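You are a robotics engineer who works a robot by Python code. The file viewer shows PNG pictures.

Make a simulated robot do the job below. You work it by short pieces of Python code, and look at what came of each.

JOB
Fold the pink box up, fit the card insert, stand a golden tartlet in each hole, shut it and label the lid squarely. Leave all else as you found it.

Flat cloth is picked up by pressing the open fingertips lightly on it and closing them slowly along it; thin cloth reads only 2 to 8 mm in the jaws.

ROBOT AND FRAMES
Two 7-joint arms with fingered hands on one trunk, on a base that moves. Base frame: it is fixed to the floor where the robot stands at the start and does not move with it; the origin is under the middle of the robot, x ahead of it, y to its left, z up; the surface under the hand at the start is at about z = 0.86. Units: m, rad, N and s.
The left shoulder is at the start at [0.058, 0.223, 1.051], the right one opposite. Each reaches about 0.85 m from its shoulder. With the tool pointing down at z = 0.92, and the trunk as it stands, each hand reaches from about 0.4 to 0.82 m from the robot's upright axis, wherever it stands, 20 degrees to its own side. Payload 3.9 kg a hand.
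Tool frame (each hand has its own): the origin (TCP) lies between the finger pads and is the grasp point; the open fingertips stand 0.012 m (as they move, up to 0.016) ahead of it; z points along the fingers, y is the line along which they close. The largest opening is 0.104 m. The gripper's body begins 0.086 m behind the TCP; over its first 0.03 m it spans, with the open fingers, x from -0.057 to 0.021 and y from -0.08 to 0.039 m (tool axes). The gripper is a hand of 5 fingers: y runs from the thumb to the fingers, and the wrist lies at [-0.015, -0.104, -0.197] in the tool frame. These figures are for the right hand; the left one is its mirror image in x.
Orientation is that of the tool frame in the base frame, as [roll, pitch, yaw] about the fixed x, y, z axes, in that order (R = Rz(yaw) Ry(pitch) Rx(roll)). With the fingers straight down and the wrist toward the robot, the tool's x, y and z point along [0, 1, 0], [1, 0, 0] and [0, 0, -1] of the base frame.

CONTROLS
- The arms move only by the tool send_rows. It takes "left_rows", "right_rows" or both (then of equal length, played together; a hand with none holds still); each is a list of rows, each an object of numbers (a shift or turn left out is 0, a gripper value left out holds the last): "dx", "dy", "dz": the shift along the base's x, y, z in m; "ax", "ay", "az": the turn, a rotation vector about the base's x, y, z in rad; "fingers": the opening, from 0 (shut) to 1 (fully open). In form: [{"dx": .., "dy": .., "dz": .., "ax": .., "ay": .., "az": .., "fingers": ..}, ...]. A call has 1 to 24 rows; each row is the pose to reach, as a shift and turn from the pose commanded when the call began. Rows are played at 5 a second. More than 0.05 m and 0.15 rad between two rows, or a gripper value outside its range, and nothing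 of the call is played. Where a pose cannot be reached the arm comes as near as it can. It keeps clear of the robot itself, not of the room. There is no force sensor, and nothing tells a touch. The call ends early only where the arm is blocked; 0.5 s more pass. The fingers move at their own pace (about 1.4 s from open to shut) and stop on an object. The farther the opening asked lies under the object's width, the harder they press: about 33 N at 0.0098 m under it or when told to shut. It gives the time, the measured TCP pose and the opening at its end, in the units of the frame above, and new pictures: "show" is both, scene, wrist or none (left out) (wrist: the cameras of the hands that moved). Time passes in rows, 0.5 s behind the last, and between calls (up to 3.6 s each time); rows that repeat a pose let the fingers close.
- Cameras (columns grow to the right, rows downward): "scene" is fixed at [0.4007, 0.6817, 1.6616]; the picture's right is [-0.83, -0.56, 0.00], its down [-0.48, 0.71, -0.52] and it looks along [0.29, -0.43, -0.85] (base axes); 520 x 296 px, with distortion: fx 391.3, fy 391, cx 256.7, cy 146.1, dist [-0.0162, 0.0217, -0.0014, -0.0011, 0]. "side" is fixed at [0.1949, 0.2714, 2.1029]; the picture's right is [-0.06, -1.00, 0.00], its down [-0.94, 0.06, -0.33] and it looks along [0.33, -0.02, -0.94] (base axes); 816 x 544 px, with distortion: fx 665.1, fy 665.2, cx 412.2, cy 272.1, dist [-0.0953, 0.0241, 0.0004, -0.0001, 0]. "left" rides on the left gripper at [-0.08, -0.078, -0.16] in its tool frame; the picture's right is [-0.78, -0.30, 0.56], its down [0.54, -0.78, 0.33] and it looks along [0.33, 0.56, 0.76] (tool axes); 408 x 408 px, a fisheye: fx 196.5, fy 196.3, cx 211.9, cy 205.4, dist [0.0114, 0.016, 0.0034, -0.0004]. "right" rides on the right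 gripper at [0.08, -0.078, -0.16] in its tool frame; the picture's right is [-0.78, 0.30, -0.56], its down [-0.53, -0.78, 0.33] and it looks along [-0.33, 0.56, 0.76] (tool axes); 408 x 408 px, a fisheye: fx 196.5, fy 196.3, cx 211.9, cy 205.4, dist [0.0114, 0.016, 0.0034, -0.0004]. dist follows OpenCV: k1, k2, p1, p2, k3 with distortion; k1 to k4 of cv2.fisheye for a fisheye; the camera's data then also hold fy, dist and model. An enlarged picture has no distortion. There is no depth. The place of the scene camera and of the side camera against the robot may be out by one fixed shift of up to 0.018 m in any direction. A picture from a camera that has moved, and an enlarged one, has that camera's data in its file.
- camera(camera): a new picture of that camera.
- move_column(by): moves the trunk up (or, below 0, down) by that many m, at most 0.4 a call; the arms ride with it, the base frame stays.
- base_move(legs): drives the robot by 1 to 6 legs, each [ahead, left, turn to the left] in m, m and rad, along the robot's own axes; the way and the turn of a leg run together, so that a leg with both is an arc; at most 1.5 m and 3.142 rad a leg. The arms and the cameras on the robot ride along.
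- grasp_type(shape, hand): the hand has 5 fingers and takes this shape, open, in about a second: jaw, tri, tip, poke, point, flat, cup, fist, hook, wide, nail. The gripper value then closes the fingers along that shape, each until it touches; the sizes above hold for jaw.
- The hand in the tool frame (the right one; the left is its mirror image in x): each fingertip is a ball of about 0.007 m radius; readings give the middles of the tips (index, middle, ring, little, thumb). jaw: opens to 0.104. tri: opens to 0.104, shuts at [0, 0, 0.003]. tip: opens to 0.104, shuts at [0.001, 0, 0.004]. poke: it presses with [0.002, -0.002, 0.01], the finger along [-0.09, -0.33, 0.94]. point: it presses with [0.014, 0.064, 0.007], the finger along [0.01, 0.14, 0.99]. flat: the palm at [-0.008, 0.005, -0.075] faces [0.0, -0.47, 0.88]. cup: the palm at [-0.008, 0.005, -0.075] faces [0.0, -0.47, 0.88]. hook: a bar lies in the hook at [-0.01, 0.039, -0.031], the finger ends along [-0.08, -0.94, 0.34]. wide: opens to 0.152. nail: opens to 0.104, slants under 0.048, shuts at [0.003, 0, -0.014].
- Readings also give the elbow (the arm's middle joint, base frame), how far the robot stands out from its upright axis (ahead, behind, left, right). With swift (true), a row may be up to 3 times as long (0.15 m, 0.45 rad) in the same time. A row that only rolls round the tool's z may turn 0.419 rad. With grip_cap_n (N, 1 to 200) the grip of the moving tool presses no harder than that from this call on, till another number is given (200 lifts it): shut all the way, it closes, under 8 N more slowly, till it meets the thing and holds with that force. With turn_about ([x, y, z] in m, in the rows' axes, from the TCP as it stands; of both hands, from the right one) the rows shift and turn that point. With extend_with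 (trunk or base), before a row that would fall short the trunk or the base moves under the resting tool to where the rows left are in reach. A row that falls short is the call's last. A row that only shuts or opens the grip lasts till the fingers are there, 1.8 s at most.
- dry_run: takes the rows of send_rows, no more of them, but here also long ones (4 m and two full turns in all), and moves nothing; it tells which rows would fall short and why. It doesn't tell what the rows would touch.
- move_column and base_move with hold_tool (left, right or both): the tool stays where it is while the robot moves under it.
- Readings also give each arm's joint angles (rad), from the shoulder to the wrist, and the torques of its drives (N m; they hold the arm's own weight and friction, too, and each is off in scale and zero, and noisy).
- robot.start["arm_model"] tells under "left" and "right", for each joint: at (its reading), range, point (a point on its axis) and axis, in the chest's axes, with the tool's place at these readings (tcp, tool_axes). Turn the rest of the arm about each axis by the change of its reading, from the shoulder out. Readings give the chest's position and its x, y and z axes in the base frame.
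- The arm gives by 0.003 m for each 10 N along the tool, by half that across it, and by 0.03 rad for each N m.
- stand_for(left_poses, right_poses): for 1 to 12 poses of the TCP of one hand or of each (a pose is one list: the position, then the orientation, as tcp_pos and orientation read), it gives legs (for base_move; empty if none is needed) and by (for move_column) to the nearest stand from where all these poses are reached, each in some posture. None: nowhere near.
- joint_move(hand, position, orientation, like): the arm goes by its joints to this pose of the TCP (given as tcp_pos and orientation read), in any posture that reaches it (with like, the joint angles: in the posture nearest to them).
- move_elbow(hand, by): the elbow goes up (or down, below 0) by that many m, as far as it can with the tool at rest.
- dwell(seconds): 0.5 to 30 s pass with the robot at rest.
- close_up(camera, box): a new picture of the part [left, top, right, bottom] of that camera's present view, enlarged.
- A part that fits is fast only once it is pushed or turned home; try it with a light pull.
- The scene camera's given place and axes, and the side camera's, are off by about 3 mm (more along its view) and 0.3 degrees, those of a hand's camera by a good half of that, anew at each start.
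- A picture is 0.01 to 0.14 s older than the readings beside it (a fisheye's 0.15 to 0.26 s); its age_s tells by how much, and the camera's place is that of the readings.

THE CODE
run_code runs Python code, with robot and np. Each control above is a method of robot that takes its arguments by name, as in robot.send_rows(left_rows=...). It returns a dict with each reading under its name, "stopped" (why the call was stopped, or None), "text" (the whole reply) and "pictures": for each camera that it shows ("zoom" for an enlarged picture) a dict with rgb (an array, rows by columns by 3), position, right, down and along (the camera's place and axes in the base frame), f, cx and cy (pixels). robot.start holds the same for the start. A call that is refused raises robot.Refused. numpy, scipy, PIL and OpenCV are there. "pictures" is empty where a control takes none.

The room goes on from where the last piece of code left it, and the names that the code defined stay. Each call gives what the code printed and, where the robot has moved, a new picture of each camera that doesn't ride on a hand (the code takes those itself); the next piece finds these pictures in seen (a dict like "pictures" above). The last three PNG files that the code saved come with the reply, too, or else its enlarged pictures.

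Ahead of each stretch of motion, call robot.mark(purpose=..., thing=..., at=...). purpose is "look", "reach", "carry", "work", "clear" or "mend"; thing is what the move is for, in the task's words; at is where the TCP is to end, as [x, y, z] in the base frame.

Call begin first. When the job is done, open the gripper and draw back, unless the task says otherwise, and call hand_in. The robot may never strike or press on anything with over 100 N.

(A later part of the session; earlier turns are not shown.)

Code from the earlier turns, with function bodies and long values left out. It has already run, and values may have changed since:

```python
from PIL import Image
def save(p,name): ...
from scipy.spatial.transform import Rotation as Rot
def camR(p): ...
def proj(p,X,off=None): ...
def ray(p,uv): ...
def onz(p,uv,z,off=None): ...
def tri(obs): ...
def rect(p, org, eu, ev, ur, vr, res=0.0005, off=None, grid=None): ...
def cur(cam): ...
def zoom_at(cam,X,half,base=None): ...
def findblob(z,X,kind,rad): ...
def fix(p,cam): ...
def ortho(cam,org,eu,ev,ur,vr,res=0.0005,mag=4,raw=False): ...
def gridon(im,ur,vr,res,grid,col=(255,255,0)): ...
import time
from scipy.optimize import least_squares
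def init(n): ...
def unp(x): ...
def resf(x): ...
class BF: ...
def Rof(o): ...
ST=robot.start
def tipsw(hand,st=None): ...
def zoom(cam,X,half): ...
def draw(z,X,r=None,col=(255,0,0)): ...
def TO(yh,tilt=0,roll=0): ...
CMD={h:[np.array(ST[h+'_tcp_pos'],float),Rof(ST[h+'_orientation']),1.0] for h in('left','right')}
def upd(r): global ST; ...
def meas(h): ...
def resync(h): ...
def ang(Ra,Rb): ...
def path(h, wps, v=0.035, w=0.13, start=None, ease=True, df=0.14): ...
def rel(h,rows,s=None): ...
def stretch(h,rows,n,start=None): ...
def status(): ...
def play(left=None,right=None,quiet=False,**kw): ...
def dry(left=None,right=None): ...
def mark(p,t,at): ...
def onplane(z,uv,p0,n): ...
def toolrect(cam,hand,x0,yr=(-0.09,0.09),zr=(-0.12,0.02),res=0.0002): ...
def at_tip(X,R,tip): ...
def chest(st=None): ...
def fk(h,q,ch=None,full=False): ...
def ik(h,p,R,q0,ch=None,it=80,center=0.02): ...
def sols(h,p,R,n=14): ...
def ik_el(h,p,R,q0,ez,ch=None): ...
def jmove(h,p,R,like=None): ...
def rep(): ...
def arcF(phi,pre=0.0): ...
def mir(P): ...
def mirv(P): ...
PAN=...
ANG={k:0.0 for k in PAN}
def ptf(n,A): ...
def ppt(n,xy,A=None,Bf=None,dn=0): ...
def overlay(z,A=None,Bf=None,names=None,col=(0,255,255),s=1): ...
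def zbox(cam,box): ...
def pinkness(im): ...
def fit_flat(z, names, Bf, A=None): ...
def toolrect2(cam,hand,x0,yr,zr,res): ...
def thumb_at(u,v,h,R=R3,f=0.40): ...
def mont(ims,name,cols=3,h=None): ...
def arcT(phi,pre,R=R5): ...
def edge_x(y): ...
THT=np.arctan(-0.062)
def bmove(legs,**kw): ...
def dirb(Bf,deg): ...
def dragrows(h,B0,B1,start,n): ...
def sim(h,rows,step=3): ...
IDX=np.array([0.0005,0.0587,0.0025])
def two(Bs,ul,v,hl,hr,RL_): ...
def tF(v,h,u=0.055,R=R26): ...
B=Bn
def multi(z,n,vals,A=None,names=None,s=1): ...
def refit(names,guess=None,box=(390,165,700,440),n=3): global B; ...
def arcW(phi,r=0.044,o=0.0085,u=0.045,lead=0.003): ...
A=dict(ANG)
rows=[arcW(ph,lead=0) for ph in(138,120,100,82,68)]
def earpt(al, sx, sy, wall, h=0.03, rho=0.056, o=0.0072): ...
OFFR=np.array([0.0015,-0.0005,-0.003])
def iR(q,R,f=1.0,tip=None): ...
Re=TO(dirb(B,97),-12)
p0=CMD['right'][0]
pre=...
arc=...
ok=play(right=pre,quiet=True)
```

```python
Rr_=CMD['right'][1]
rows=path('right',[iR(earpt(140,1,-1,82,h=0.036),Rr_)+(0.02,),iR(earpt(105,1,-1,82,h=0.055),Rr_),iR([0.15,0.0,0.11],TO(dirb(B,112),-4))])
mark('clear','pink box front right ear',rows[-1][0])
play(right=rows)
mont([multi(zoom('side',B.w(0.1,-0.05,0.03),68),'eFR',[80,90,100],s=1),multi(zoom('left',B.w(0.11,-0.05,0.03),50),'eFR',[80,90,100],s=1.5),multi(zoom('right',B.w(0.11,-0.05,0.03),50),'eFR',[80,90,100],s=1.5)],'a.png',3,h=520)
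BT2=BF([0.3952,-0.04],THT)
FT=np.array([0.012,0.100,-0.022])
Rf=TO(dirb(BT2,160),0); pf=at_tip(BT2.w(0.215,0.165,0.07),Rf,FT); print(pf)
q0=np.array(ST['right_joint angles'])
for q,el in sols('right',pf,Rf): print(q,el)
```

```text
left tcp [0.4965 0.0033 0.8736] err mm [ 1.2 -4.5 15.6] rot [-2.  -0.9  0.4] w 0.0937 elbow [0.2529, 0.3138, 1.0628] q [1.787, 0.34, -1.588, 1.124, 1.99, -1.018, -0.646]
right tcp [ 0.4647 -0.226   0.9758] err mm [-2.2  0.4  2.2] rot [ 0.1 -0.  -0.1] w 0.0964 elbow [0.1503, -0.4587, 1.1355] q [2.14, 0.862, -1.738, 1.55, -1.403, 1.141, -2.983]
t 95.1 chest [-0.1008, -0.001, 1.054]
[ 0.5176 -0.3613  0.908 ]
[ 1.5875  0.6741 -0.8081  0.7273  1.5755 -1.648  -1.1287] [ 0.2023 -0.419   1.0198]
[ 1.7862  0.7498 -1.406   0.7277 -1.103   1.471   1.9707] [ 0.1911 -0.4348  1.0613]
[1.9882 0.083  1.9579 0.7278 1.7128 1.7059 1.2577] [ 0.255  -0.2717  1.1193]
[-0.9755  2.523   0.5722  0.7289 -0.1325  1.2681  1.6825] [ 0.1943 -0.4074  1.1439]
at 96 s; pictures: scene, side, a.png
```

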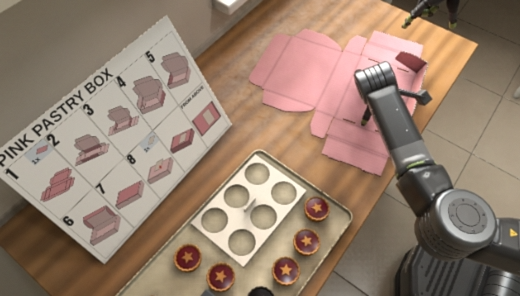

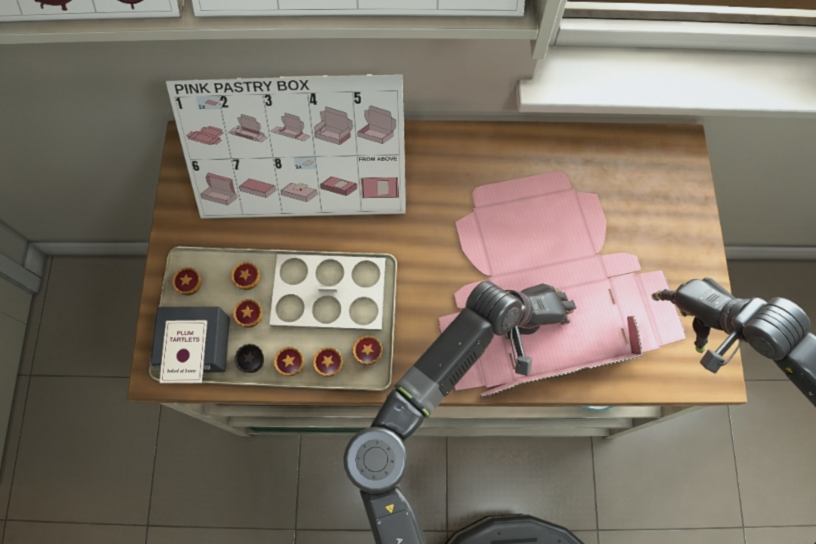

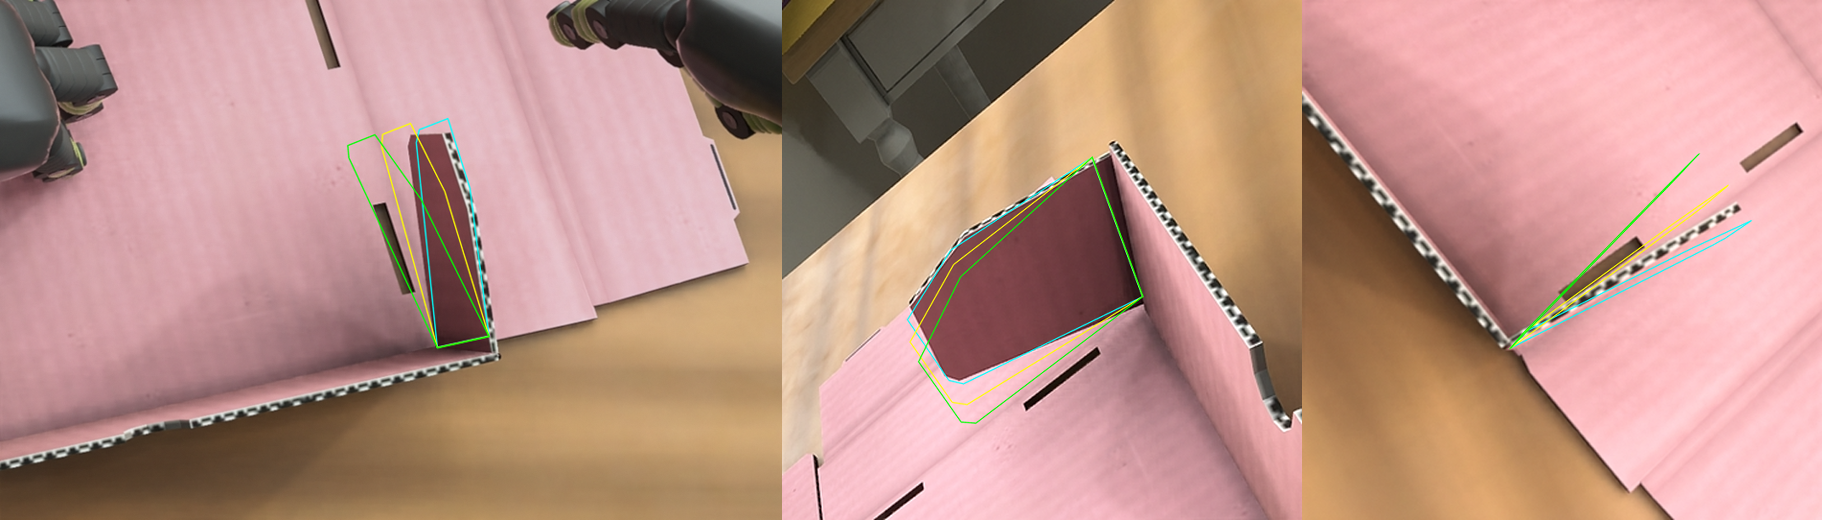

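```python
ANG.update(F=78,eFR=84)
Rf=TO(dirb(BT2,155),0); pf=at_tip(BT2.w(0.215,0.135,0.085),Rf,FT); print(pf)
q1,e=ik_el('right',pf,Rf,[1.6,0.67,-0.85,0.8,1.58,-1.6,-1.1],1.09); print(q1,e)
for s in np.linspace(0,1,11):
    p_,R_,pts,_=fk('right',q0+s*(q1-q0),None,True); print('  tcp',p_,'tip',p_+R_@FT,'cam',p_+R_@[0.08,-0.078,-0.16],'el',pts[3])
```

```text
[ 0.4794 -0.3565  0.923 ]
[ 1.9656  0.9435 -1.7159  1.0939  2.1931 -1.2813 -0.9794] 6.181244405212283e-10
  tcp [ 0.4636 -0.2278  0.9771] tip [ 0.5443 -0.1654  0.9926] cam [ 0.3649 -0.1942  1.142 ] el [ 0.15   -0.4622  1.132 ]
  tcp [ 0.4671 -0.156   1.021 ] tip [ 0.5596 -0.1222  1.0514] cam [ 0.3902 -0.2002  1.1949] el [ 0.1497 -0.464   1.1277]
  tcp [ 0.4903 -0.124   1.0967] tip [ 0.5913 -0.1256  1.1171] cam [ 0.4267 -0.2405  1.2398] el [ 0.1492 -0.4658  1.1233]
  tcp [ 0.5338 -0.1444  1.1739] tip [ 0.6325 -0.1714  1.1619] cam [ 0.4654 -0.3078  1.2558] el [ 0.1487 -0.4676  1.119 ]
  tcp [ 0.5872 -0.2116  1.221 ] tip [ 0.6705 -0.2414  1.1681] cam [ 0.4937 -0.3825  1.2327] el [ 0.148  -0.4694  1.1147]
  tcp [ 0.6335 -0.3035  1.2177] tip [ 0.6926 -0.3113  1.1336] cam [ 0.5014 -0.4413  1.1769] el [ 0.1473 -0.4712  1.1105]
  tcp [ 0.6566 -0.3892  1.1632] tip [ 0.6915 -0.3594  1.0709] cam [ 0.4863 -0.4678  1.1093] el [ 0.1464 -0.4729  1.1063]
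  tcp [ 0.6478 -0.4413  1.0767] tip [ 0.667  -0.3735  1.0015] cam [ 0.4547 -0.4599  1.0548] el [ 0.1455 -0.4747  1.1021]
  tcp [ 0.6082 -0.4466  0.9896] tip [ 0.6243 -0.3537  0.9479] cam [ 0.4184 -0.4304  1.032 ] el [ 0.1445 -0.4764  1.098 ]
  tcp [ 0.5476 -0.411   0.9323] tip [ 0.5716 -0.3109  0.9268] cam [ 0.3886 -0.3999  1.0448] el [ 0.1434 -0.4781  1.094 ]
  tcp [ 0.4794 -0.3565  0.923 ] tip [ 0.5166 -0.2629  0.945 ] cam [ 0.3718 -0.3868  1.083 ] el [ 0.1421 -0.4798  1.09  ]
at 96 s; pictures: none, as the robot has not moved
```

```python
mark('reach','pink box lid and back wall',pf)
r=upd(robot.grasp_type(shape='flat',hand='right')); print(r['right_fingertips'],r['right_width'],r['stopped'])
r=jmove('right',pf,Rf,q1); status(); rep()
ims=[toolrect2('right','right',0.012,(-0.03,0.13),(-0.12,0.02),0.0002),zoom('side',tipsw('right').mean(0),60)['rgb'],zoom('left',tipsw('right').mean(0),60)['rgb']]
mont(ims,'a.png',3,h=520)
```

```text
[[0.0114, 0.0926, -0.0206], [-0.01, 0.1046, -0.0169], [-0.032, 0.094, -0.0203], [-0.0553, 0.0668, -0.0265], [0.0461, 0.0525, -0.0446]] 0.0 None
left tcp [0.4955 0.004  0.8731] err mm [ 0.2 -3.8 15.1] rot [-2.2 -1.   0.3] w 0.0926 elbow [0.2548, 0.3142, 1.0611] q [1.78, 0.34, -1.587, 1.121, 1.99, -1.014, -0.653]
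right tcp [ 0.4789 -0.3566  0.9224] err mm [-0.5 -0.1 -0.6] rot [ 0.1  0.  -0. ] w 0.0 elbow [0.1433, -0.4764, 1.0811] q [1.902, 0.949, -1.614, 1.091, 2.136, -1.309, -0.969]
t 102.5 chest [-0.1017, -0.0005, 1.0572]
left tips(box mm) [[8.2, 11.6, 12.2], [8.0, 28.6, 11.0], [6.4, 45.8, 13.7], [1.2, 60.1, 33.7], [-106.9, 6.5, 10.6]] 
  tool [[-5.6, 57.8, 2.6], [11.3, 59.1, 4.0], [28.6, 59.2, 1.4], [43.5, 56.0, -18.6], [-0.1, -57.3, 0.7]] tq [5.31, -0.74, -3.39, -0.33, -1.21, -1.81, -0.13]
right tips(box mm) [[223.2, -13.5, 83.3], [225.7, 11.8, 81.3], [246.3, 23.4, 85.5], [277.2, 28.9, 98.6], [233.5, -58.1, 109.2]] 
  tool [[11.3, 92.8, -20.8], [-10.2, 106.2, -18.8], [-32.0, 97.0, -23.1], [-55.2, 75.9, -36.2], [40.4, 57.4, -46.7]] tq [15.93, -2.47, 6.66, 0.05, 0.58, 0.47, 0.2]
at 106 s; pictures: scene, side, a.png
```

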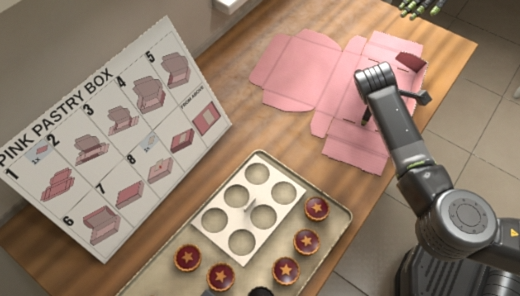

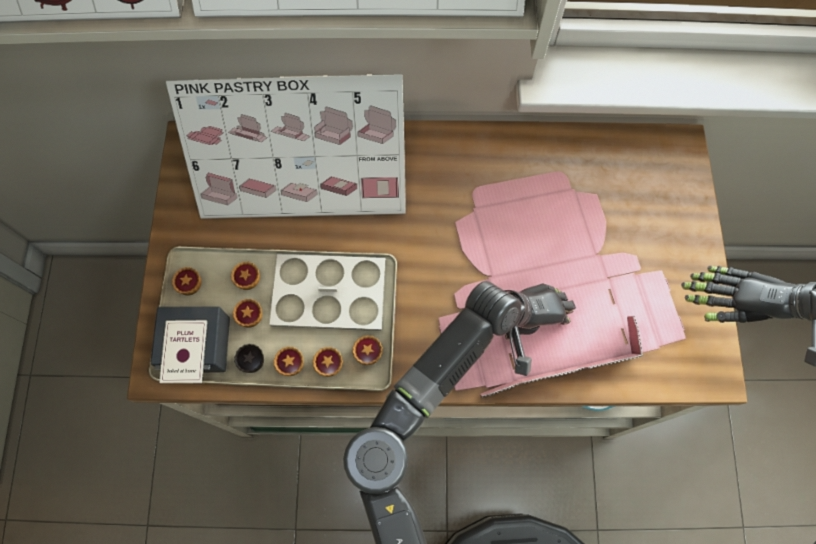

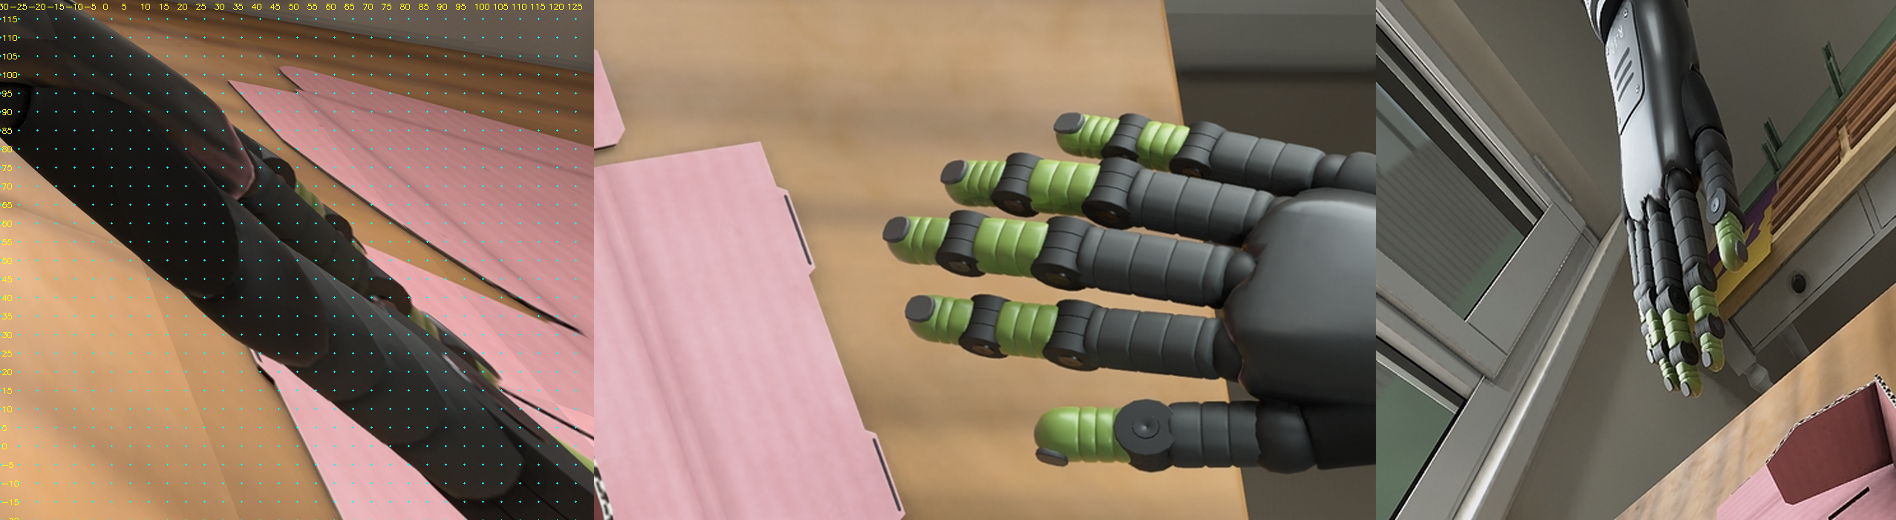

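```python
refit(['eBR','eBL','fR','fL','tuck','iR','iL'])
FI=np.array([0.0113,0.0928,-0.0208])
RLd=TO(dirb(B,2.5),0.3); pB=B.w(0.028,-0.060,0.0185)
L=path('left',[(CMD['left'][0]+[0,0,0.021],None,1.0,0.012),(pB,RLd,1.0,0.025)])
st=(B.w(0.028,-0.067,0.0185),RLd,1.0)
D=dragrows('left',B,BT2,st,8)
Rf1=TO(dirb(BT2,165),15); pf1=at_tip(BT2.w(0.20,0.205,0.03),Rf1,FI)
Rr=[tuple(CMD['right'])]*len(L)+stretch('right',path('right',[(pf1,Rf1,1.0)]),len(D))
dry(L+D,Rr)
mark('carry','pink box blank (to overhang the table edge)',D[-1][0])
play(L+D,Rr)
z=refit(['eBR','eBL','fR','fL','tuck','iR','iL'],BT2,box=(390,210,700,480),n=4); rep()
Image.fromarray(overlay(z,s=1.5)).save('a.png')
print('table edge v at u=-200,0,200:',[round(float(-(B.w(u,0,0)[0]-edge_x(B.w(u,0,0)[1]))*1000),1) for u in(-0.2,0,0.2)])
```

```text
fit n 185 med 0.13 bias 0.39 c [ 0.4916 -0.0473  0.86  ] th 9.05
right hand would fall short: row 14, 15, 16 (row 14: the arm is stretched; short by 0.005 m and 0.017 rad; the last pose is in reach with the trunk moved by -0.05 m; with extend_with the robot looks for a place from which the rows are in reach)
left fingertips at the last pose, as now bent (base frame): [[0.318, -0.121, 0.876], [0.335, -0.124, 0.876], [0.352, -0.125, 0.878], [0.367, -0.122, 0.898], [0.325, -0.007, 0.878]]
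right fingertips at the last pose, as now bent (base frame): [[0.588, -0.252, 0.889], [0.612, -0.247, 0.892], [0.63, -0.263, 0.894], [0.644, -0.293, 0.9], [0.547, -0.283, 0.906]]
STOPPED None t: 113.5
left_tcp_pos: [0.3456, -0.0688, 0.8778]
left_orientation: [3.137, 0.0, 0.031]
left_width: 0.103
left_shape: jaw
left_fingertips: [[-0.0057, 0.0548, 0.0037], [0.0113, 0.0591, 0.004], [0.0286, 0.0592, 0.0014], [0.0435, 0.056, -0.0186], [-0.0009, -0.0601, 0.0015]]
left_joint angles: [1.862, 0.365, -1.644, 1.651, 1.88, -0.906, -0.333]
left_joint torques: [14.61, 0.96, 6.8, -1.55, 0.33, 0.48, -0.14]
left_elbow: [0.2496, 0.3206, 1.0871]
right_tcp_pos: [0.5536, -0.3422, 0.8608]
right_orientation: [2.931, -0.006, 2.782]
right_width: 0.0
right_shape: flat
right_fingertips: [[0.0113, 0.0928, -0.0208], [-0.0102, 0.1062, -0.0188], [-0.032, 0.097, -0.0231], [-0.0552, 0.0759, -0.0362], [0.0404, 0
left tcp [ 0.3456 -0.0688  0.8778] err mm [19.  -5.  -0.7] rot [0.  0.  2.8] w 0.103 elbow [0.2496, 0.3206, 1.0871] q [1.862, 0.365, -1.644, 1.651, 1.88, -0.906, -0.333]
right tcp [ 0.5536 -0.3422  0.8608] err mm [-17.7  -6.4  14.9] rot [-2.6  1.3 -2. ] w 0.0 elbow [0.2373, -0.3541, 1.0446] q [1.71, 0.469, -1.468, 0.101, 2.334, -1.566, -1.587]
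t 113.5 chest [-0.0982, -0.0016, 1.0542]
fit n 168 med 0.17 bias 0.37 c [ 0.4147 -0.042   0.86  ] th -0.68
left tips(box mm) [[82.7, -72.1, 14.4], [86.2, -55.0, 14.1], [85.6, -37.7, 16.7], [81.7, -22.9, 36.7], [-32.3, -72.3, 16.0]] 
  tool [[-5.7, 54.8, 3.7], [11.3, 59.1, 4.0], [28.6, 59.2, 1.4], [43.5, 56.0, -18.6], [-0.9, -60.1, 1.5]] tq [14.61, 0.96, 6.8, -1.55, 0.33, 0.48, -0.14]
right tips(box mm) [[213.6, 161.5, 40.6], [208.2, 186.3, 41.3], [224.9, 203.5, 43.5], [254.8, 217.4, 51.7], [241.3, 120.6, 58.7]] 
  tool [[11.3, 92.8, -20.8], [-10.2, 106.2, -18.8], [-32.0, 97.0, -23.1], [-55.2, 75.9, -36.2], [40.4, 57.4, -46.7]] tq [18.42, 0.24, 2.2, 1.82, 0.82, 0.15, 0.19]
table edge v at u=-200,0,200: [-57.6, -67.6, -77.6]
at 113 s; pictures: scene, side, a.png
```

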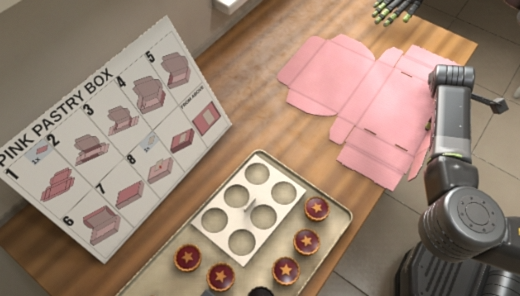

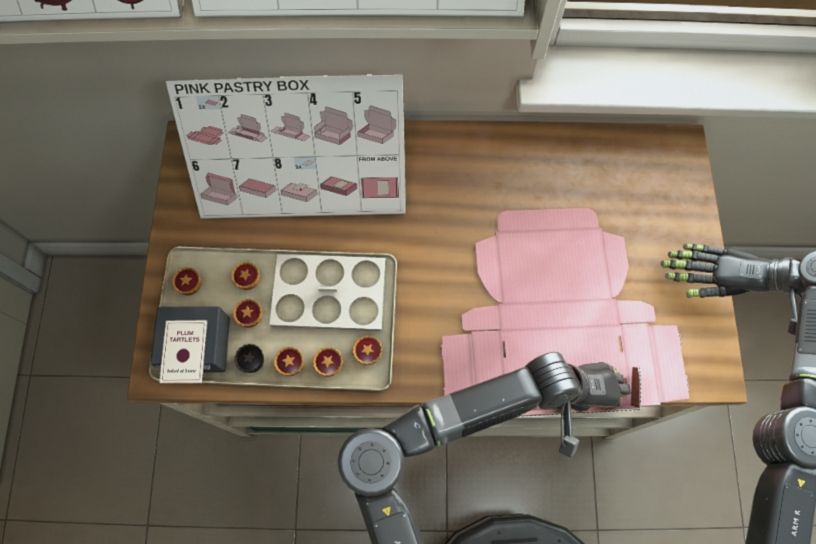

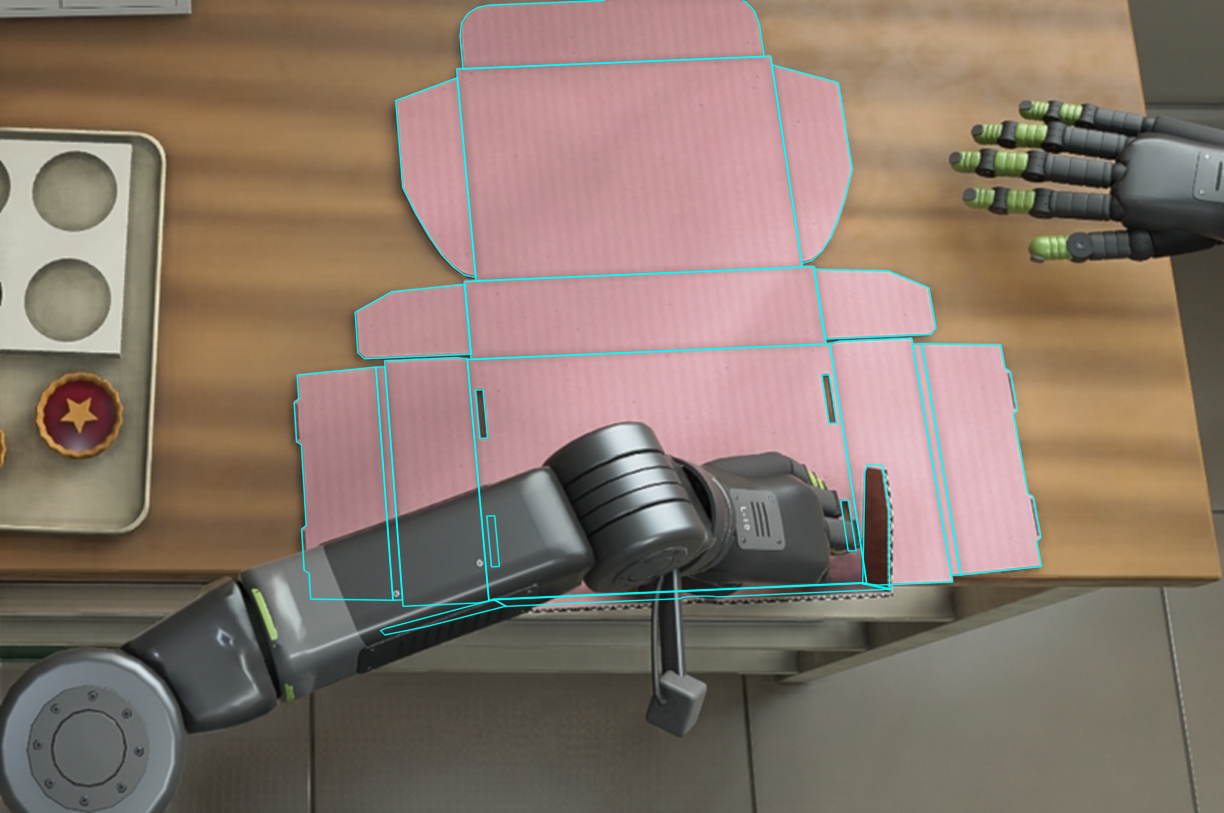

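```python
resync('left'); resync('right')
def dry(left=None,right=None,verbose=False):
    a={}; n=max(len(left or []),len(right or []))
    for h,r in(('left',left),('right',right)):
        if r:
            r=list(r)+[r[-1]]*(n-len(r))
            if n>24: r=[r[int(round(i))] for i in np.linspace(0,n-1,24)]
            a[h+'_rows']=rel(h,r)
    t=robot.dry_run(**a)['text']; ok='fall short' not in t
    if verbose or not ok: print(t)
    return ok
def go(left=None,right=None,**kw):
    if not dry(left,right): raise RuntimeError('not in reach')
    return play(left,right,**kw)
D=dragrows('left',B,BT2,tuple(CMD['left']),3)
piv=BT2.w(0,-0.0465,0)
def tipL(deg,dz):
    p,R,f=D[-1]; Q=Rot.from_rotvec(BT2.u*np.radians(deg)).as_matrix()
    return (piv+Q@(p+[0,0,dz]-piv),Q@R,f)
print((Rot.from_rotvec(BT2.u*0.1).as_matrix()@BT2.v))
Tp=[tipL(0,-0.003),tipL(3,-0.006),tipL(7,-0.0065),tipL(11,-0.0065),tipL(13,-0.0065)]
Rf1=TO(dirb(BT2,150),15); pf1=at_tip(BT2.w(0.180,0.208,0.013),Rf1,FI)
Rr=stretch('right',path('right',[(pf1+[-0.015,0,0.012],Rf1,1.0),(pf1,Rf1,1.0)]),len(D+Tp))
mark('work','pink box blank (tip it over the table edge)',Tp[-1][0])
go(D+Tp,Rr); B=BF(BT2.c,BT2.th); rep()
mont([zoom('right',B.w(0.14,0.19,0.02),70),zoom('scene',B.w(0,0.13,0.02),110),zoom('side',B.w(0,0.1,0.02),160)],'a.png',2,h=560)
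```

```text
[ 0.9931 -0.0616  0.0998]
left tcp [ 0.3231 -0.0644  0.8704] err mm [ 0.2 -1.2  4.4] rot [-0.7  0.1  0.1] w 0.0961 elbow [0.2399, 0.34, 1.1003] q [1.911, 0.435, -1.724, 1.909, 1.553, -0.749, -0.141]
right tcp [ 0.5517 -0.3074  0.8304] err mm [-2.8  1.6  1.5] rot [-0.3  0.1  0.1] w 0.0 elbow [0.1754, -0.4427, 1.0192] q [1.602, 0.812, -1.489, 0.902, 2.316, -1.005, -1.171]
t 116.4 chest [-0.1, -0.0014, 1.0577]
left tips(box mm) [[83.9, -72.8, 7.0], [87.4, -56.0, 10.6], [86.6, -39.8, 17.0], [82.4, -29.9, 39.7], [-31.1, -73.6, 7.1]] 
  tool [[-5.7, 54.8, 3.7], [11.3, 59.1, 4.0], [28.6, 59.2, 1.4], [43.5, 56.0, -18.6], [-0.9, -60.1, 1.5]] tq [12.12, 0.22, 4.47, -0.94, 0.12, -0.02, -0.07]
right tips(box mm) [[177.5, 206.1, 14.5], [177.4, 230.4, 15.6], [196.9, 244.3, 17.4], [229.1, 252.5, 24.8], [199.1, 159.4, 30.1]] 
  tool [[10.8, 94.1, -20.9], [-10.2, 106.2, -18.8], [-32.0, 97.0, -23.1], [-55.2, 75.9, -36.2], [40.4, 57.4, -46.7]] tq [18.0, 0.47, 6.12, 1.35, 0.72, 0.48, 0.15]
at 117 s; pictures: scene, side, a.png
```

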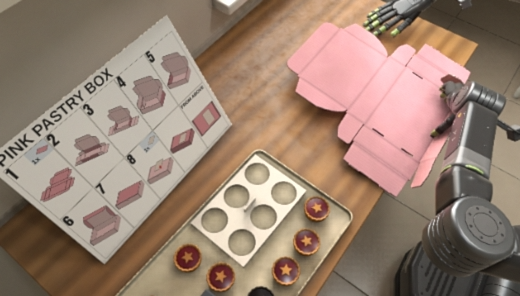

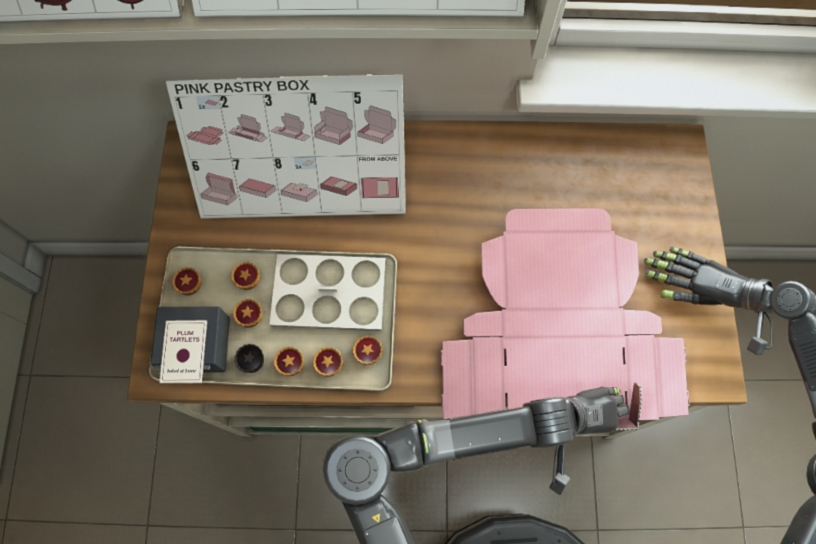

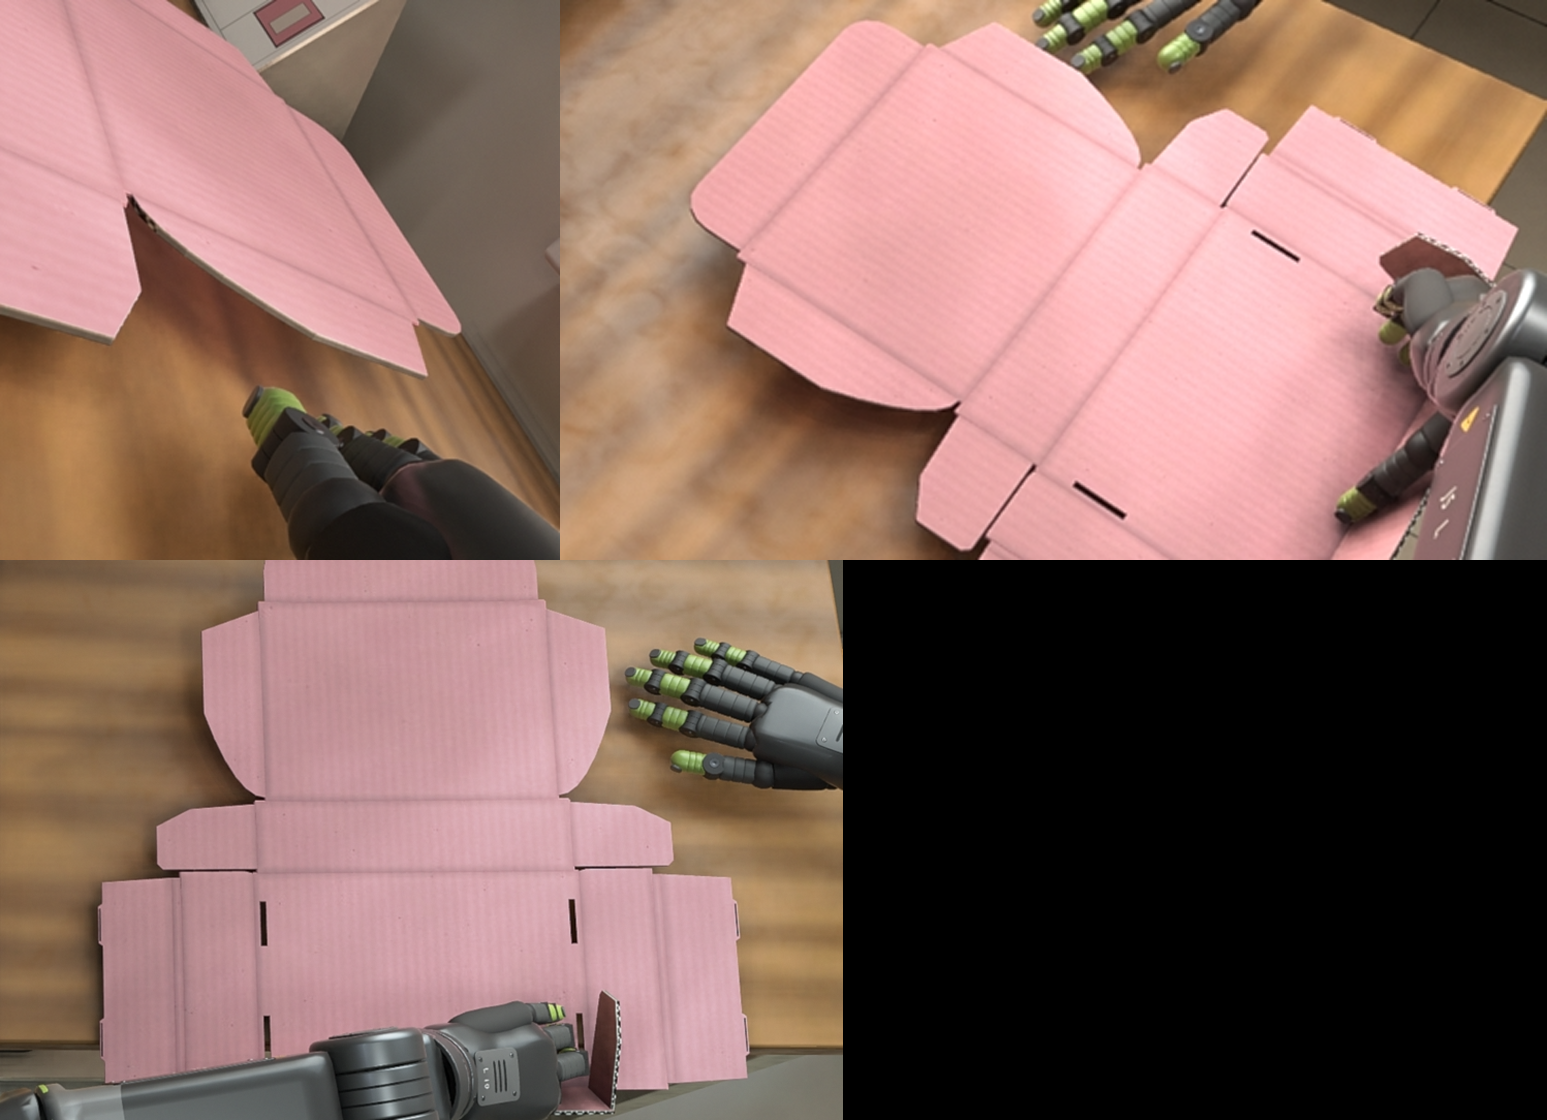

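```python
z1,z2,z3=zoom('right',B.w(0.14,0.19,0.02),70),zoom('scene',B.w(0,0.13,0.02),110),zoom('side',B.w(0,0.1,0.02),160)
def px(z,u,v,h): s=z['rgb'].shape[0]/h; return ((u+.5)*s-.5,(v+.5)*s-.5)
for n,a,b,c in(('flap far',(427,375),(997-560,23),(605,628-560)),('ear corner',(113,336),(1227-560,110),(671,822-560)),('lid hinge',(129,196),(1140-560,167),(560,798-560))):
    X,e=tri([(z1,px(z1,*a,560)),(z2,px(z2,*b,560)),(z3,px(z3,*c,560))]); print(n,np.round(B.l(X)*1000,1),np.round(np.array(e)*1000,1))
```

```text
flap far [149.2 258.6  40.5] [0.6 1.3 1.8]
ear corner [188.2 112.7  22.7] [0.5 1.1 0.9]
lid hinge [108.7 131.7  24.1] [0.7 0.3 1. ]
at 120 s; pictures: 445_zoom.png, 447_zoom.png, 449_zoom.png
```

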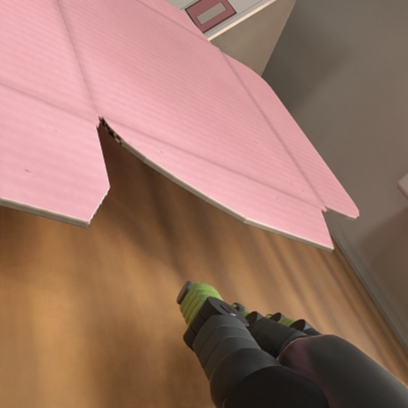

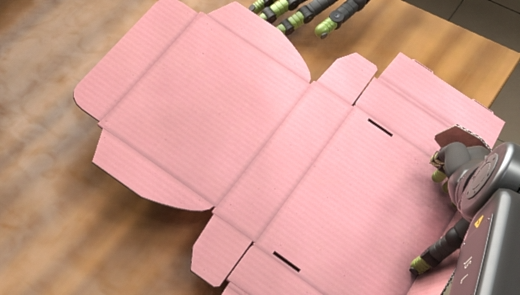

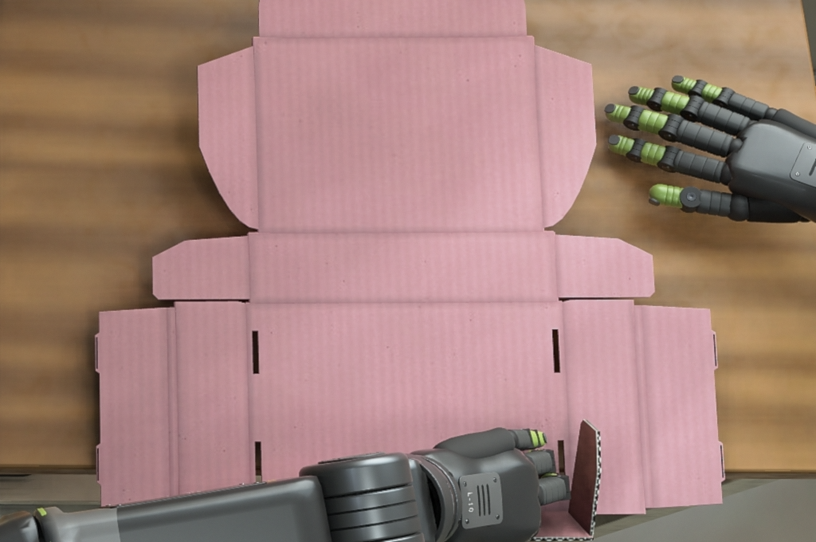

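```python
from scipy.optimize import minimize
def caps(lst,step=7):
    S=[]
    for name,pts in lst:
        for a,b in zip(pts[:-1],pts[1:]):
            a=np.array(a,float);b=np.array(b,float); n=max(2,int(np.linalg.norm(b[:3]-a[:3])/max(step,0.6*min(a[3],b[3])))+2)
            for s in np.linspace(0,1,n): S.append((name,a+(b-a)*s))
    return [s[0] for s in S],np.array([s[1] for s in S])/1000
BODY=[('palm',[(5,18,-88,17),(3,-55,-138,20)]),('palm',[(-17,20,-90,17),(-15,-55,-138,24)]),('palm',[(-40,14,-92,17),(-32,-55,-138,20)]),
      ('wrist',[(-15,-62,-142,36),(-15,-104,-197,48)]),('cam',[(80,-78,-165,22),(80,-79,-166,22)]),('cam',[(80,-80,-170,10),(15,-80,-165,8)])]
HFLAT=BODY+[('index',[(8,28,-78,9),(10,62,-48,8.5),(11.3,93,-20.8,6.3)]),('middle',[(-11,32,-80,9),(-10.5,69,-50,8.5),(-10.2,106,-18.8,6.3)]),('ring',[(-28,28,-80,9),(-30,62,-52,8.5),(-32,97,-23,6.3)]),('little',[(-44,22,-84,8),(-55,76,-36,6)]),('thumb',[(22,-35,-115,17),(38,5,-88,11),(40.4,57.4,-46.7,7)])]
HJAW=BODY+[('index',[(8,28,-78,9),(7,45,-33,8.5),(6,58,3,6.3)]),('middle',[(-11,32,-80,9),(-11,56,-40,8.5),(-11,59,4,6.3)]),('ring',[(-28,28,-80,9),(-28,52,-38,8.5),(-28,59,1,6.3)]),('little',[(-44,22,-84,8),(-44,45,-50,7.5),(-43,56,-19,6)]),('thumb',[(3,-28,-85,17),(1,-38,-60,15),(0,-46,-42,10),(0,-59,2,7)])]
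def spheres(model,h,p,R):
    n,S=caps(model); X=S[:,:3].copy()
    if h=='left': X[:,0]*=-1
    return n,p+X@R.T,S[:,3]
def pdist(n,A,Xl):
    # distance of points (box frame) from a panel's mid plane polygon; and the side
    R,t=ptf(n,A); q=(Xl-t)@R*1000; q[:,2]+=1.0; Pn=np.array(PAN[n][3],float); a=Pn; b=np.roll(Pn,-1,0)
    e=b-a; w=q[:,None,:2]-a; s=np.clip((w*e).sum(2)/(e*e).sum(1),0,1); d2=((w-s[...,None]*e)**2).sum(2).min(1)
    cr=((a[:,1]>q[:,1:2])!=(b[:,1]>q[:,1:2]))&(q[:,0:1]<(e[:,0]*(q[:,1:2]-a[:,1])/np.where(e[:,1]==0,1e-9,e[:,1])+a[:,0]))
    ins=cr.sum(1)%2==1
    return np.sqrt(np.where(ins,0,d2)+q[:,2]**2)/1000
CLEN=dict(F=233,Bk=233,lid=217,tuck=208,fR=143,fL=143,eBR=48,eBL=48,eFR=48,eFL=48,oR=156,oL=156,sR=150,sL=150,iR=150,iL=150)
def qsim(frames,free,A0,rest0=None,sub=4,show=1,panels=None,Bf=None):
    # frames: list of lists of (model,hand,p,R); returns angles along the way
    Bf=Bf or B; A=dict(A0); rest=dict(rest0 or A0); out=[]; panels=panels or free
    def sph(fr):
        N=[];X=[];Rd=[]
        for m,h,p,R in fr:
            n,x,r=spheres(m,h,p,R); N+=[h[0]+':'+k for k in n]; X.append(Bf.l(x)); Rd.append(r)
        return N,np.vstack(X),np.concatenate(Rd)
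    N,X0,Rd=sph(frames[0])
    for i,fr in enumerate(frames):
        N,X1,Rd=sph(fr); ns=max(1,int(np.abs(X1-X0)[Rd<0.012].max()/0.003)+1)
        for s in np.arange(1,ns+1)/ns:
            X=X0+(X1-X0)*s; near={n:np.where(pdist(n,A,X)-Rd<0.02)[0] for n in panels}
            def resid(x):
                a={**A,**dict(zip(free,x))}; r=[np.sqrt(0.4*CLEN[n]/233)*np.radians(a[n]-rest[n]) for n in free]
                return np.concatenate([r]+[np.sqrt(2e4)*np.clip(Rd[k]+0.001-pdist(n,a,X[k]),0,None) for n,k in near.items() if len(k)])
            x0=np.array([A[n] for n in free],float); x=least_squares(resid,x0,bounds=(x0-5,x0+5),max_nfev=12).x; A.update(zip(free,x))
            for n in free:
                e=0.44*abs(A[n])+4; rest[n]=float(np.clip(rest[n],A[n]-max(e,0.78*abs(rest[n]) if A[n]*rest[n]>0 and abs(A[n])>abs(rest[n]) else e),A[n]+e))
        X0=X1; cs=[]
        for n in panels:
            d=pdist(n,A,X)-Rd-0.001
            for nm in sorted(set(N)):
                m=min(d[j] for j in range(len(N)) if N[j]==nm)
                if m<0.003: cs.append('%s-%s%s'%(nm,n,'' if m<0.0003 else '(%.0f)'%(m*1000)))
        low=min((X[j,2]-Rd[j],N[j]) for j in range(len(N)) if N[j][0]==frames[0][0][1][0])
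        if i%show==0: print(i,{n:round(A[n]) for n in free},' '.join(cs),'| low %.0f %s'%(low[0]*1000,low[1]))
        out.append(dict(A))
    return out,rest
def paddle(d,n,Bf=None,left=False):
    Bf=Bf or B; d=Bf.M@np.array(d,float); d/=np.linalg.norm(d); n=Bf.M@np.array(n,float); n-=d*(n@d); n/=np.linalg.norm(n)
    y=0.76*d+0.65*n; z=0.65*d-0.76*n; y/=np.linalg.norm(y); z/=np.linalg.norm(z); return np.array([np.cross(y,z),y,z]).T
def pf_(q,R): return (at_tip(B.w(np.array(q)/1000),R,FI),R,1.0)
Rin=TO(dirb(B,152),18)
K1=pf_((108,216,11),Rin)
KS=[pf_((85,195,36),paddle((-0.85,0.35,-0.39),(-0.25,-0.25,0.9))),
    pf_((68,160,58),paddle((-0.88,0.15,-0.45),(-0.1,-0.68,0.7))),
    pf_((58,118,58),paddle((-0.80,-0.14,-0.58),(0,-0.93,0.35))),
    pf_((55,86,44),paddle((-0.72,-0.17,-0.67),(0.05,-0.98,0.2))),
    pf_((55,66,41),paddle((-0.70,-0.17,-0.70),(0.05,-0.98,0.2))),
    pf_((55,51,33),paddle((-0.70,-0.17,-0.70),(0.05,-0.98,0.2)))]
Rin_rows=path('right',[K1],v=0.02); stroke=path('right',KS,v=0.02,w=0.11,start=K1)
RLh=TO(dirb(B,10),-0.8,0); pH=B.w(0.025,-0.029,0.0145)
frames=[[(HFLAT,'right',p,R),(HJAW,'left',pH,RLh)] for p,R,f in [CMD['right']]+Rin_rows+stroke]
A0=dict(ANG,Bk=15,lid=0); print(len(Rin_rows),len(stroke))
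t0=time.time(); out,rest=qsim(frames,['Bk','lid','fR','eBR','tuck','fL'],A0); print(rest,time.time()-t0)
dry(None,Rin_rows+stroke,True); sim('right',Rin_rows+stroke)
```

```text
5 20
0 {'Bk': 15, 'lid': 0, 'fR': 0, 'eBR': 0, 'tuck': 0, 'fL': 0}  | low 7 r:index
1 {'Bk': 15, 'lid': 0, 'fR': 0, 'eBR': 0, 'tuck': 0, 'fL': 0}  | low 7 r:index
2 {'Bk': 15, 'lid': 0, 'fR': 0, 'eBR': 0, 'tuck': 0, 'fL': 0}  | low 6 r:index
3 {'Bk': 15, 'lid': 0, 'fR': 0, 'eBR': 0, 'tuck': 0, 'fL': 0} r:index-fR(3) | low 6 r:index
4 {'Bk': 19, 'lid': 2, 'fR': 3, 'eBR': 0, 'tuck': 0, 'fL': 0} r:thumb-fR | low 5 r:index
5 {'Bk': 21, 'lid': 3, 'fR': 3, 'eBR': 0, 'tuck': 0, 'fL': 0} r:thumb-fR | low 5 r:index
6 {'Bk': 23, 'lid': 4, 'fR': 5, 'eBR': 0, 'tuck': 0, 'fL': 0} r:thumb-fR | low 9 r:index
7 {'Bk': 27, 'lid': 5, 'fR': 7, 'eBR': 0, 'tuck': 0, 'fL': 0} r:thumb-fR | low 16 r:index
8 {'Bk': 30, 'lid': 6, 'fR': 11, 'eBR': 0, 'tuck': 0, 'fL': 0} r:thumb-fR | low 23 r:index
9 {'Bk': 33, 'lid': 7, 'fR': 15, 'eBR': 0, 'tuck': 0, 'fL': 0} r:thumb-fR | low 28 r:index
10 {'Bk': 36, 'lid': 9, 'fR': 18, 'eBR': 0, 'tuck': 0, 'fL': 0} r:palm-fR(1) r:thumb-fR | low 34 r:index
11 {'Bk': 36, 'lid': 12, 'fR': 24, 'eBR': 0, 'tuck': 0, 'fL': 0} r:thumb-lid(3) r:palm-fR r:thumb-fR | low 39 r:index
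12 {'Bk': 36, 'lid': 16, 'fR': 29, 'eBR': 0, 'tuck': 0, 'fL': 0} r:thumb-lid(0) r:palm-fR r:thumb-fR | low 44 r:thumb
13 {'Bk': 38, 'lid': 20, 'fR': 27, 'eBR': 0, 'tuck': 0, 'fL': 0} r:thumb-lid(1) r:palm-fR r:thumb-fR(1) | low 47 r:thumb
14 {'Bk': 40, 'lid': 23, 'fR': 26, 'eBR': 0, 'tuck': 0, 'fL': 0} r:thumb-lid(2) r:palm-fR r:thumb-fR(1) | low 49 r:thumb
15 {'Bk': 42, 'lid': 25, 'fR': 26, 'eBR': 0, 'tuck': 0, 'fL': 0} r:thumb-lid(2) r:palm-fR r:thumb-fR(1) | low 49 r:thumb
16 {'Bk': 43, 'lid': 26, 'fR': 25, 'eBR': 0, 'tuck': 0, 'fL': 0} r:index-lid(2) r:middle-lid(3) r:thumb-lid(1) r:index-fR(2) r:middle-fR(3) r:palm-fR r:thumb-fR | low 51 r:thumb
17 {'Bk': 46, 'lid': 26, 'fR': 22, 'eBR': 0, 'tuck': 0, 'fL': 0} r:index-lid(2) r:middle-lid(2) r:thumb-lid(1) r:index-fR(2) r:middle-fR(2) r:palm-fR r:thumb-fR | low 54 r:thumb
18 {'Bk': 49, 'lid': 26, 'fR': 20, 'eBR': 0, 'tuck': 0, 'fL': 0} r:index-lid(1) r:middle-lid(1) r:thumb-lid(0) r:index-fR(1) r:middle-fR(1) r:palm-fR r:thumb-fR | low 56 r:thumb
19 {'Bk': 52, 'lid': 27, 'fR': 16, 'eBR': 0, 'tuck': 0, 'fL': 0} r:index-lid(1) r:middle-lid(2) r:thumb-lid r:index-fR(1) r:middle-fR(2) r:palm-fR r:thumb-fR | low 57 r:thumb
20 {'Bk': 53, 'lid': 29, 'fR': 15, 'eBR': 0, 'tuck': 0, 'fL': 0} r:index-lid(1) r:middle-lid r:thumb-lid r:index-fR(2) r:middle-fR(2) r:palm-fR r:thumb-fR | low 55 r:index
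21 {'Bk': 61, 'lid': 22, 'fR': 12, 'eBR': 0, 'tuck': 0, 'fL': 0} r:middle-lid r:palm-fR(3) | low 50 r:index
22 {'Bk': 81, 'lid': 15, 'fR': 12, 'eBR': 0, 'tuck': 0, 'fL': 0} r:middle-Bk(1) r:middle-lid | low 42 r:index
23 {'Bk': 105, 'lid': 1, 'fR': 12, 'eBR': 0, 'tuck': -2, 'fL': 0} r:middle-Bk r:middle-lid l:wrist-tuck | low 37 r:index
24 {'Bk': 127, 'lid': -27, 'fR': 12, 'eBR': 0, 'tuck': -3, 'fL': 0} r:index-Bk r:middle-Bk r:middle-lid l:wrist-tuck | low 32 r:index
25 {'Bk': 138, 'lid': -42, 'fR': 12, 'eBR': 0, 'tuck': 0, 'fL': 0} r:index-Bk r:middle-Bk l:palm-lid r:middle-lid l:wrist-tuck(1) | low 27 r:index
{'base': 0.0, 'F': 78, 'Bk': 73.41910610029831, 'eFR': 84, 'eFL': -12, 'eBR': 0.0, 'eBL': 0.0, 'lid': -19.325580819591142, 'fR': 12.148831078902226, 'fL': 0.0, 'tuck': 0.0, 'oR': 0.0, 'sR': 0.0, 'iR': 0.0, 'oL': 0.0, 'sL': 0.0, 'iL': 0.0, 'sl1': 0.0, 'sl2': 0.0, 'sl3': 0.0, 'sl4': 0.0} 10.371500015258789
every row is in reach
right fingertips at the last pose, as now bent (base frame): [[0.44, -0.094, 0.894], [0.435, -0.072, 0.902], [0.442, -0.064, 0.924], [0.452, -0.064, 0.956], [0.446, -0.147, 0.905]]
0 [ 1.56  0.78 -1.41  0.87  2.27 -1.02 -1.17] 0.0 [ 0.18 -0.44  1.01]
3 [ 1.47  0.69 -1.23  0.89  2.12 -1.   -1.1 ] 0.0 [ 0.2  -0.42  0.99]
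6 [ 1.43  0.65 -1.09  0.91  1.98 -1.04 -1.19] 0.0 [ 0.2  -0.41  0.98]
9 [ 1.43  0.62 -0.98  0.94  1.87 -1.1  -1.43] 0.0 [ 0.21 -0.4   0.98]
12 [ 1.45  0.56 -0.88  0.91  1.81 -1.21 -1.72] 0.0 [ 0.22 -0.39  0.98]
15 [ 1.48  0.51 -0.82  0.87  1.77 -1.32 -2.01] 0.0 [ 0.23 -0.37  0.99]
18 [ 1.54  0.43 -0.8   0.76  1.75 -1.47 -2.31] 0.0 [ 0.24 -0.35  1.01]
21 [ 1.53  0.42 -0.81  0.89  1.7  -1.54 -2.48] 0.0 [ 0.24 -0.35  1.  ]
24 [ 1.44  0.53 -0.82  1.22  1.69 -1.51 -2.35] 0.0 [ 0.22 -0.38  0.98]
at 122 s; pictures: scene, side
```

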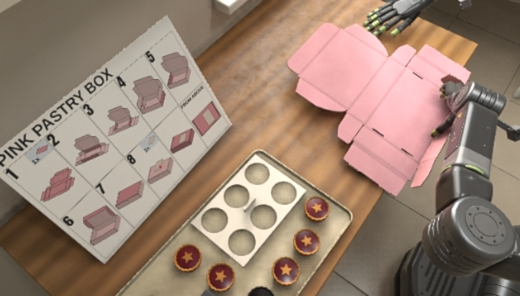

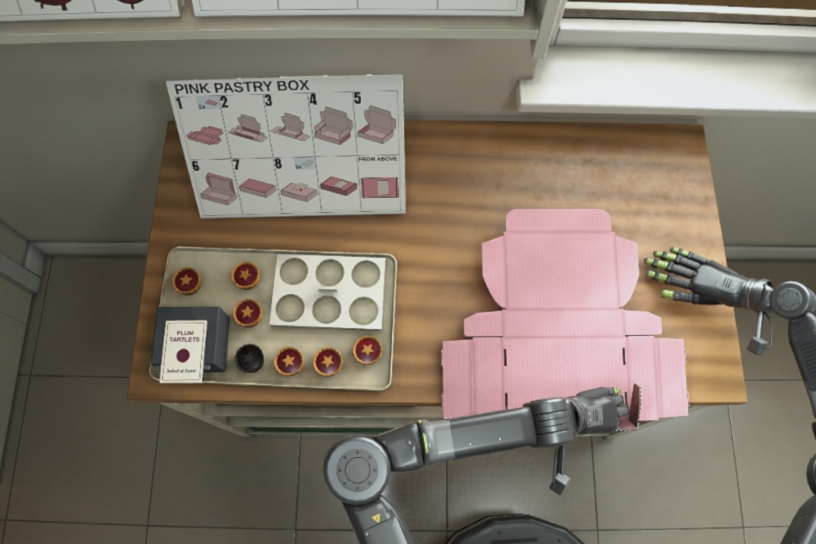

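```python
Rin=TO(dirb(B,152),18); Rin=Rot.from_rotvec(dirb(B,152)*np.radians(-7)).as_matrix()@Rin
print('x axis z',Rin[2,0])
K1=pf_((106,216,9.5),Rin)
Rin_rows=path('right',[pf_((150,212,9.5),Rin),K1],v=0.018)
pH=B.w(0.025,-0.029,-0.0005)
Lh=path('left',[tipL(6,-0.002)+(0.01,),(B.w(0.026,-0.055,0.024),TO(dirb(B,5),0),1.0,0.012),(pH+[0,0,0.024],RLh,1.0,0.015),(pH,RLh,1.0,0.009)],w=0.09)
mark('reach','pink box lid and back wall',K1[0])
go(None,Rin_rows,quiet=True)
za=zoom('right',B.w(0.14,0.19,0.02),70); zb=zoom('scene',B.w(0.12,0.17,0.02),50)
mont([za,zb],'a.png',2,h=500)
```

```text
x axis z -0.12186934340514746
at 124 s; pictures: scene, side, a.png
```

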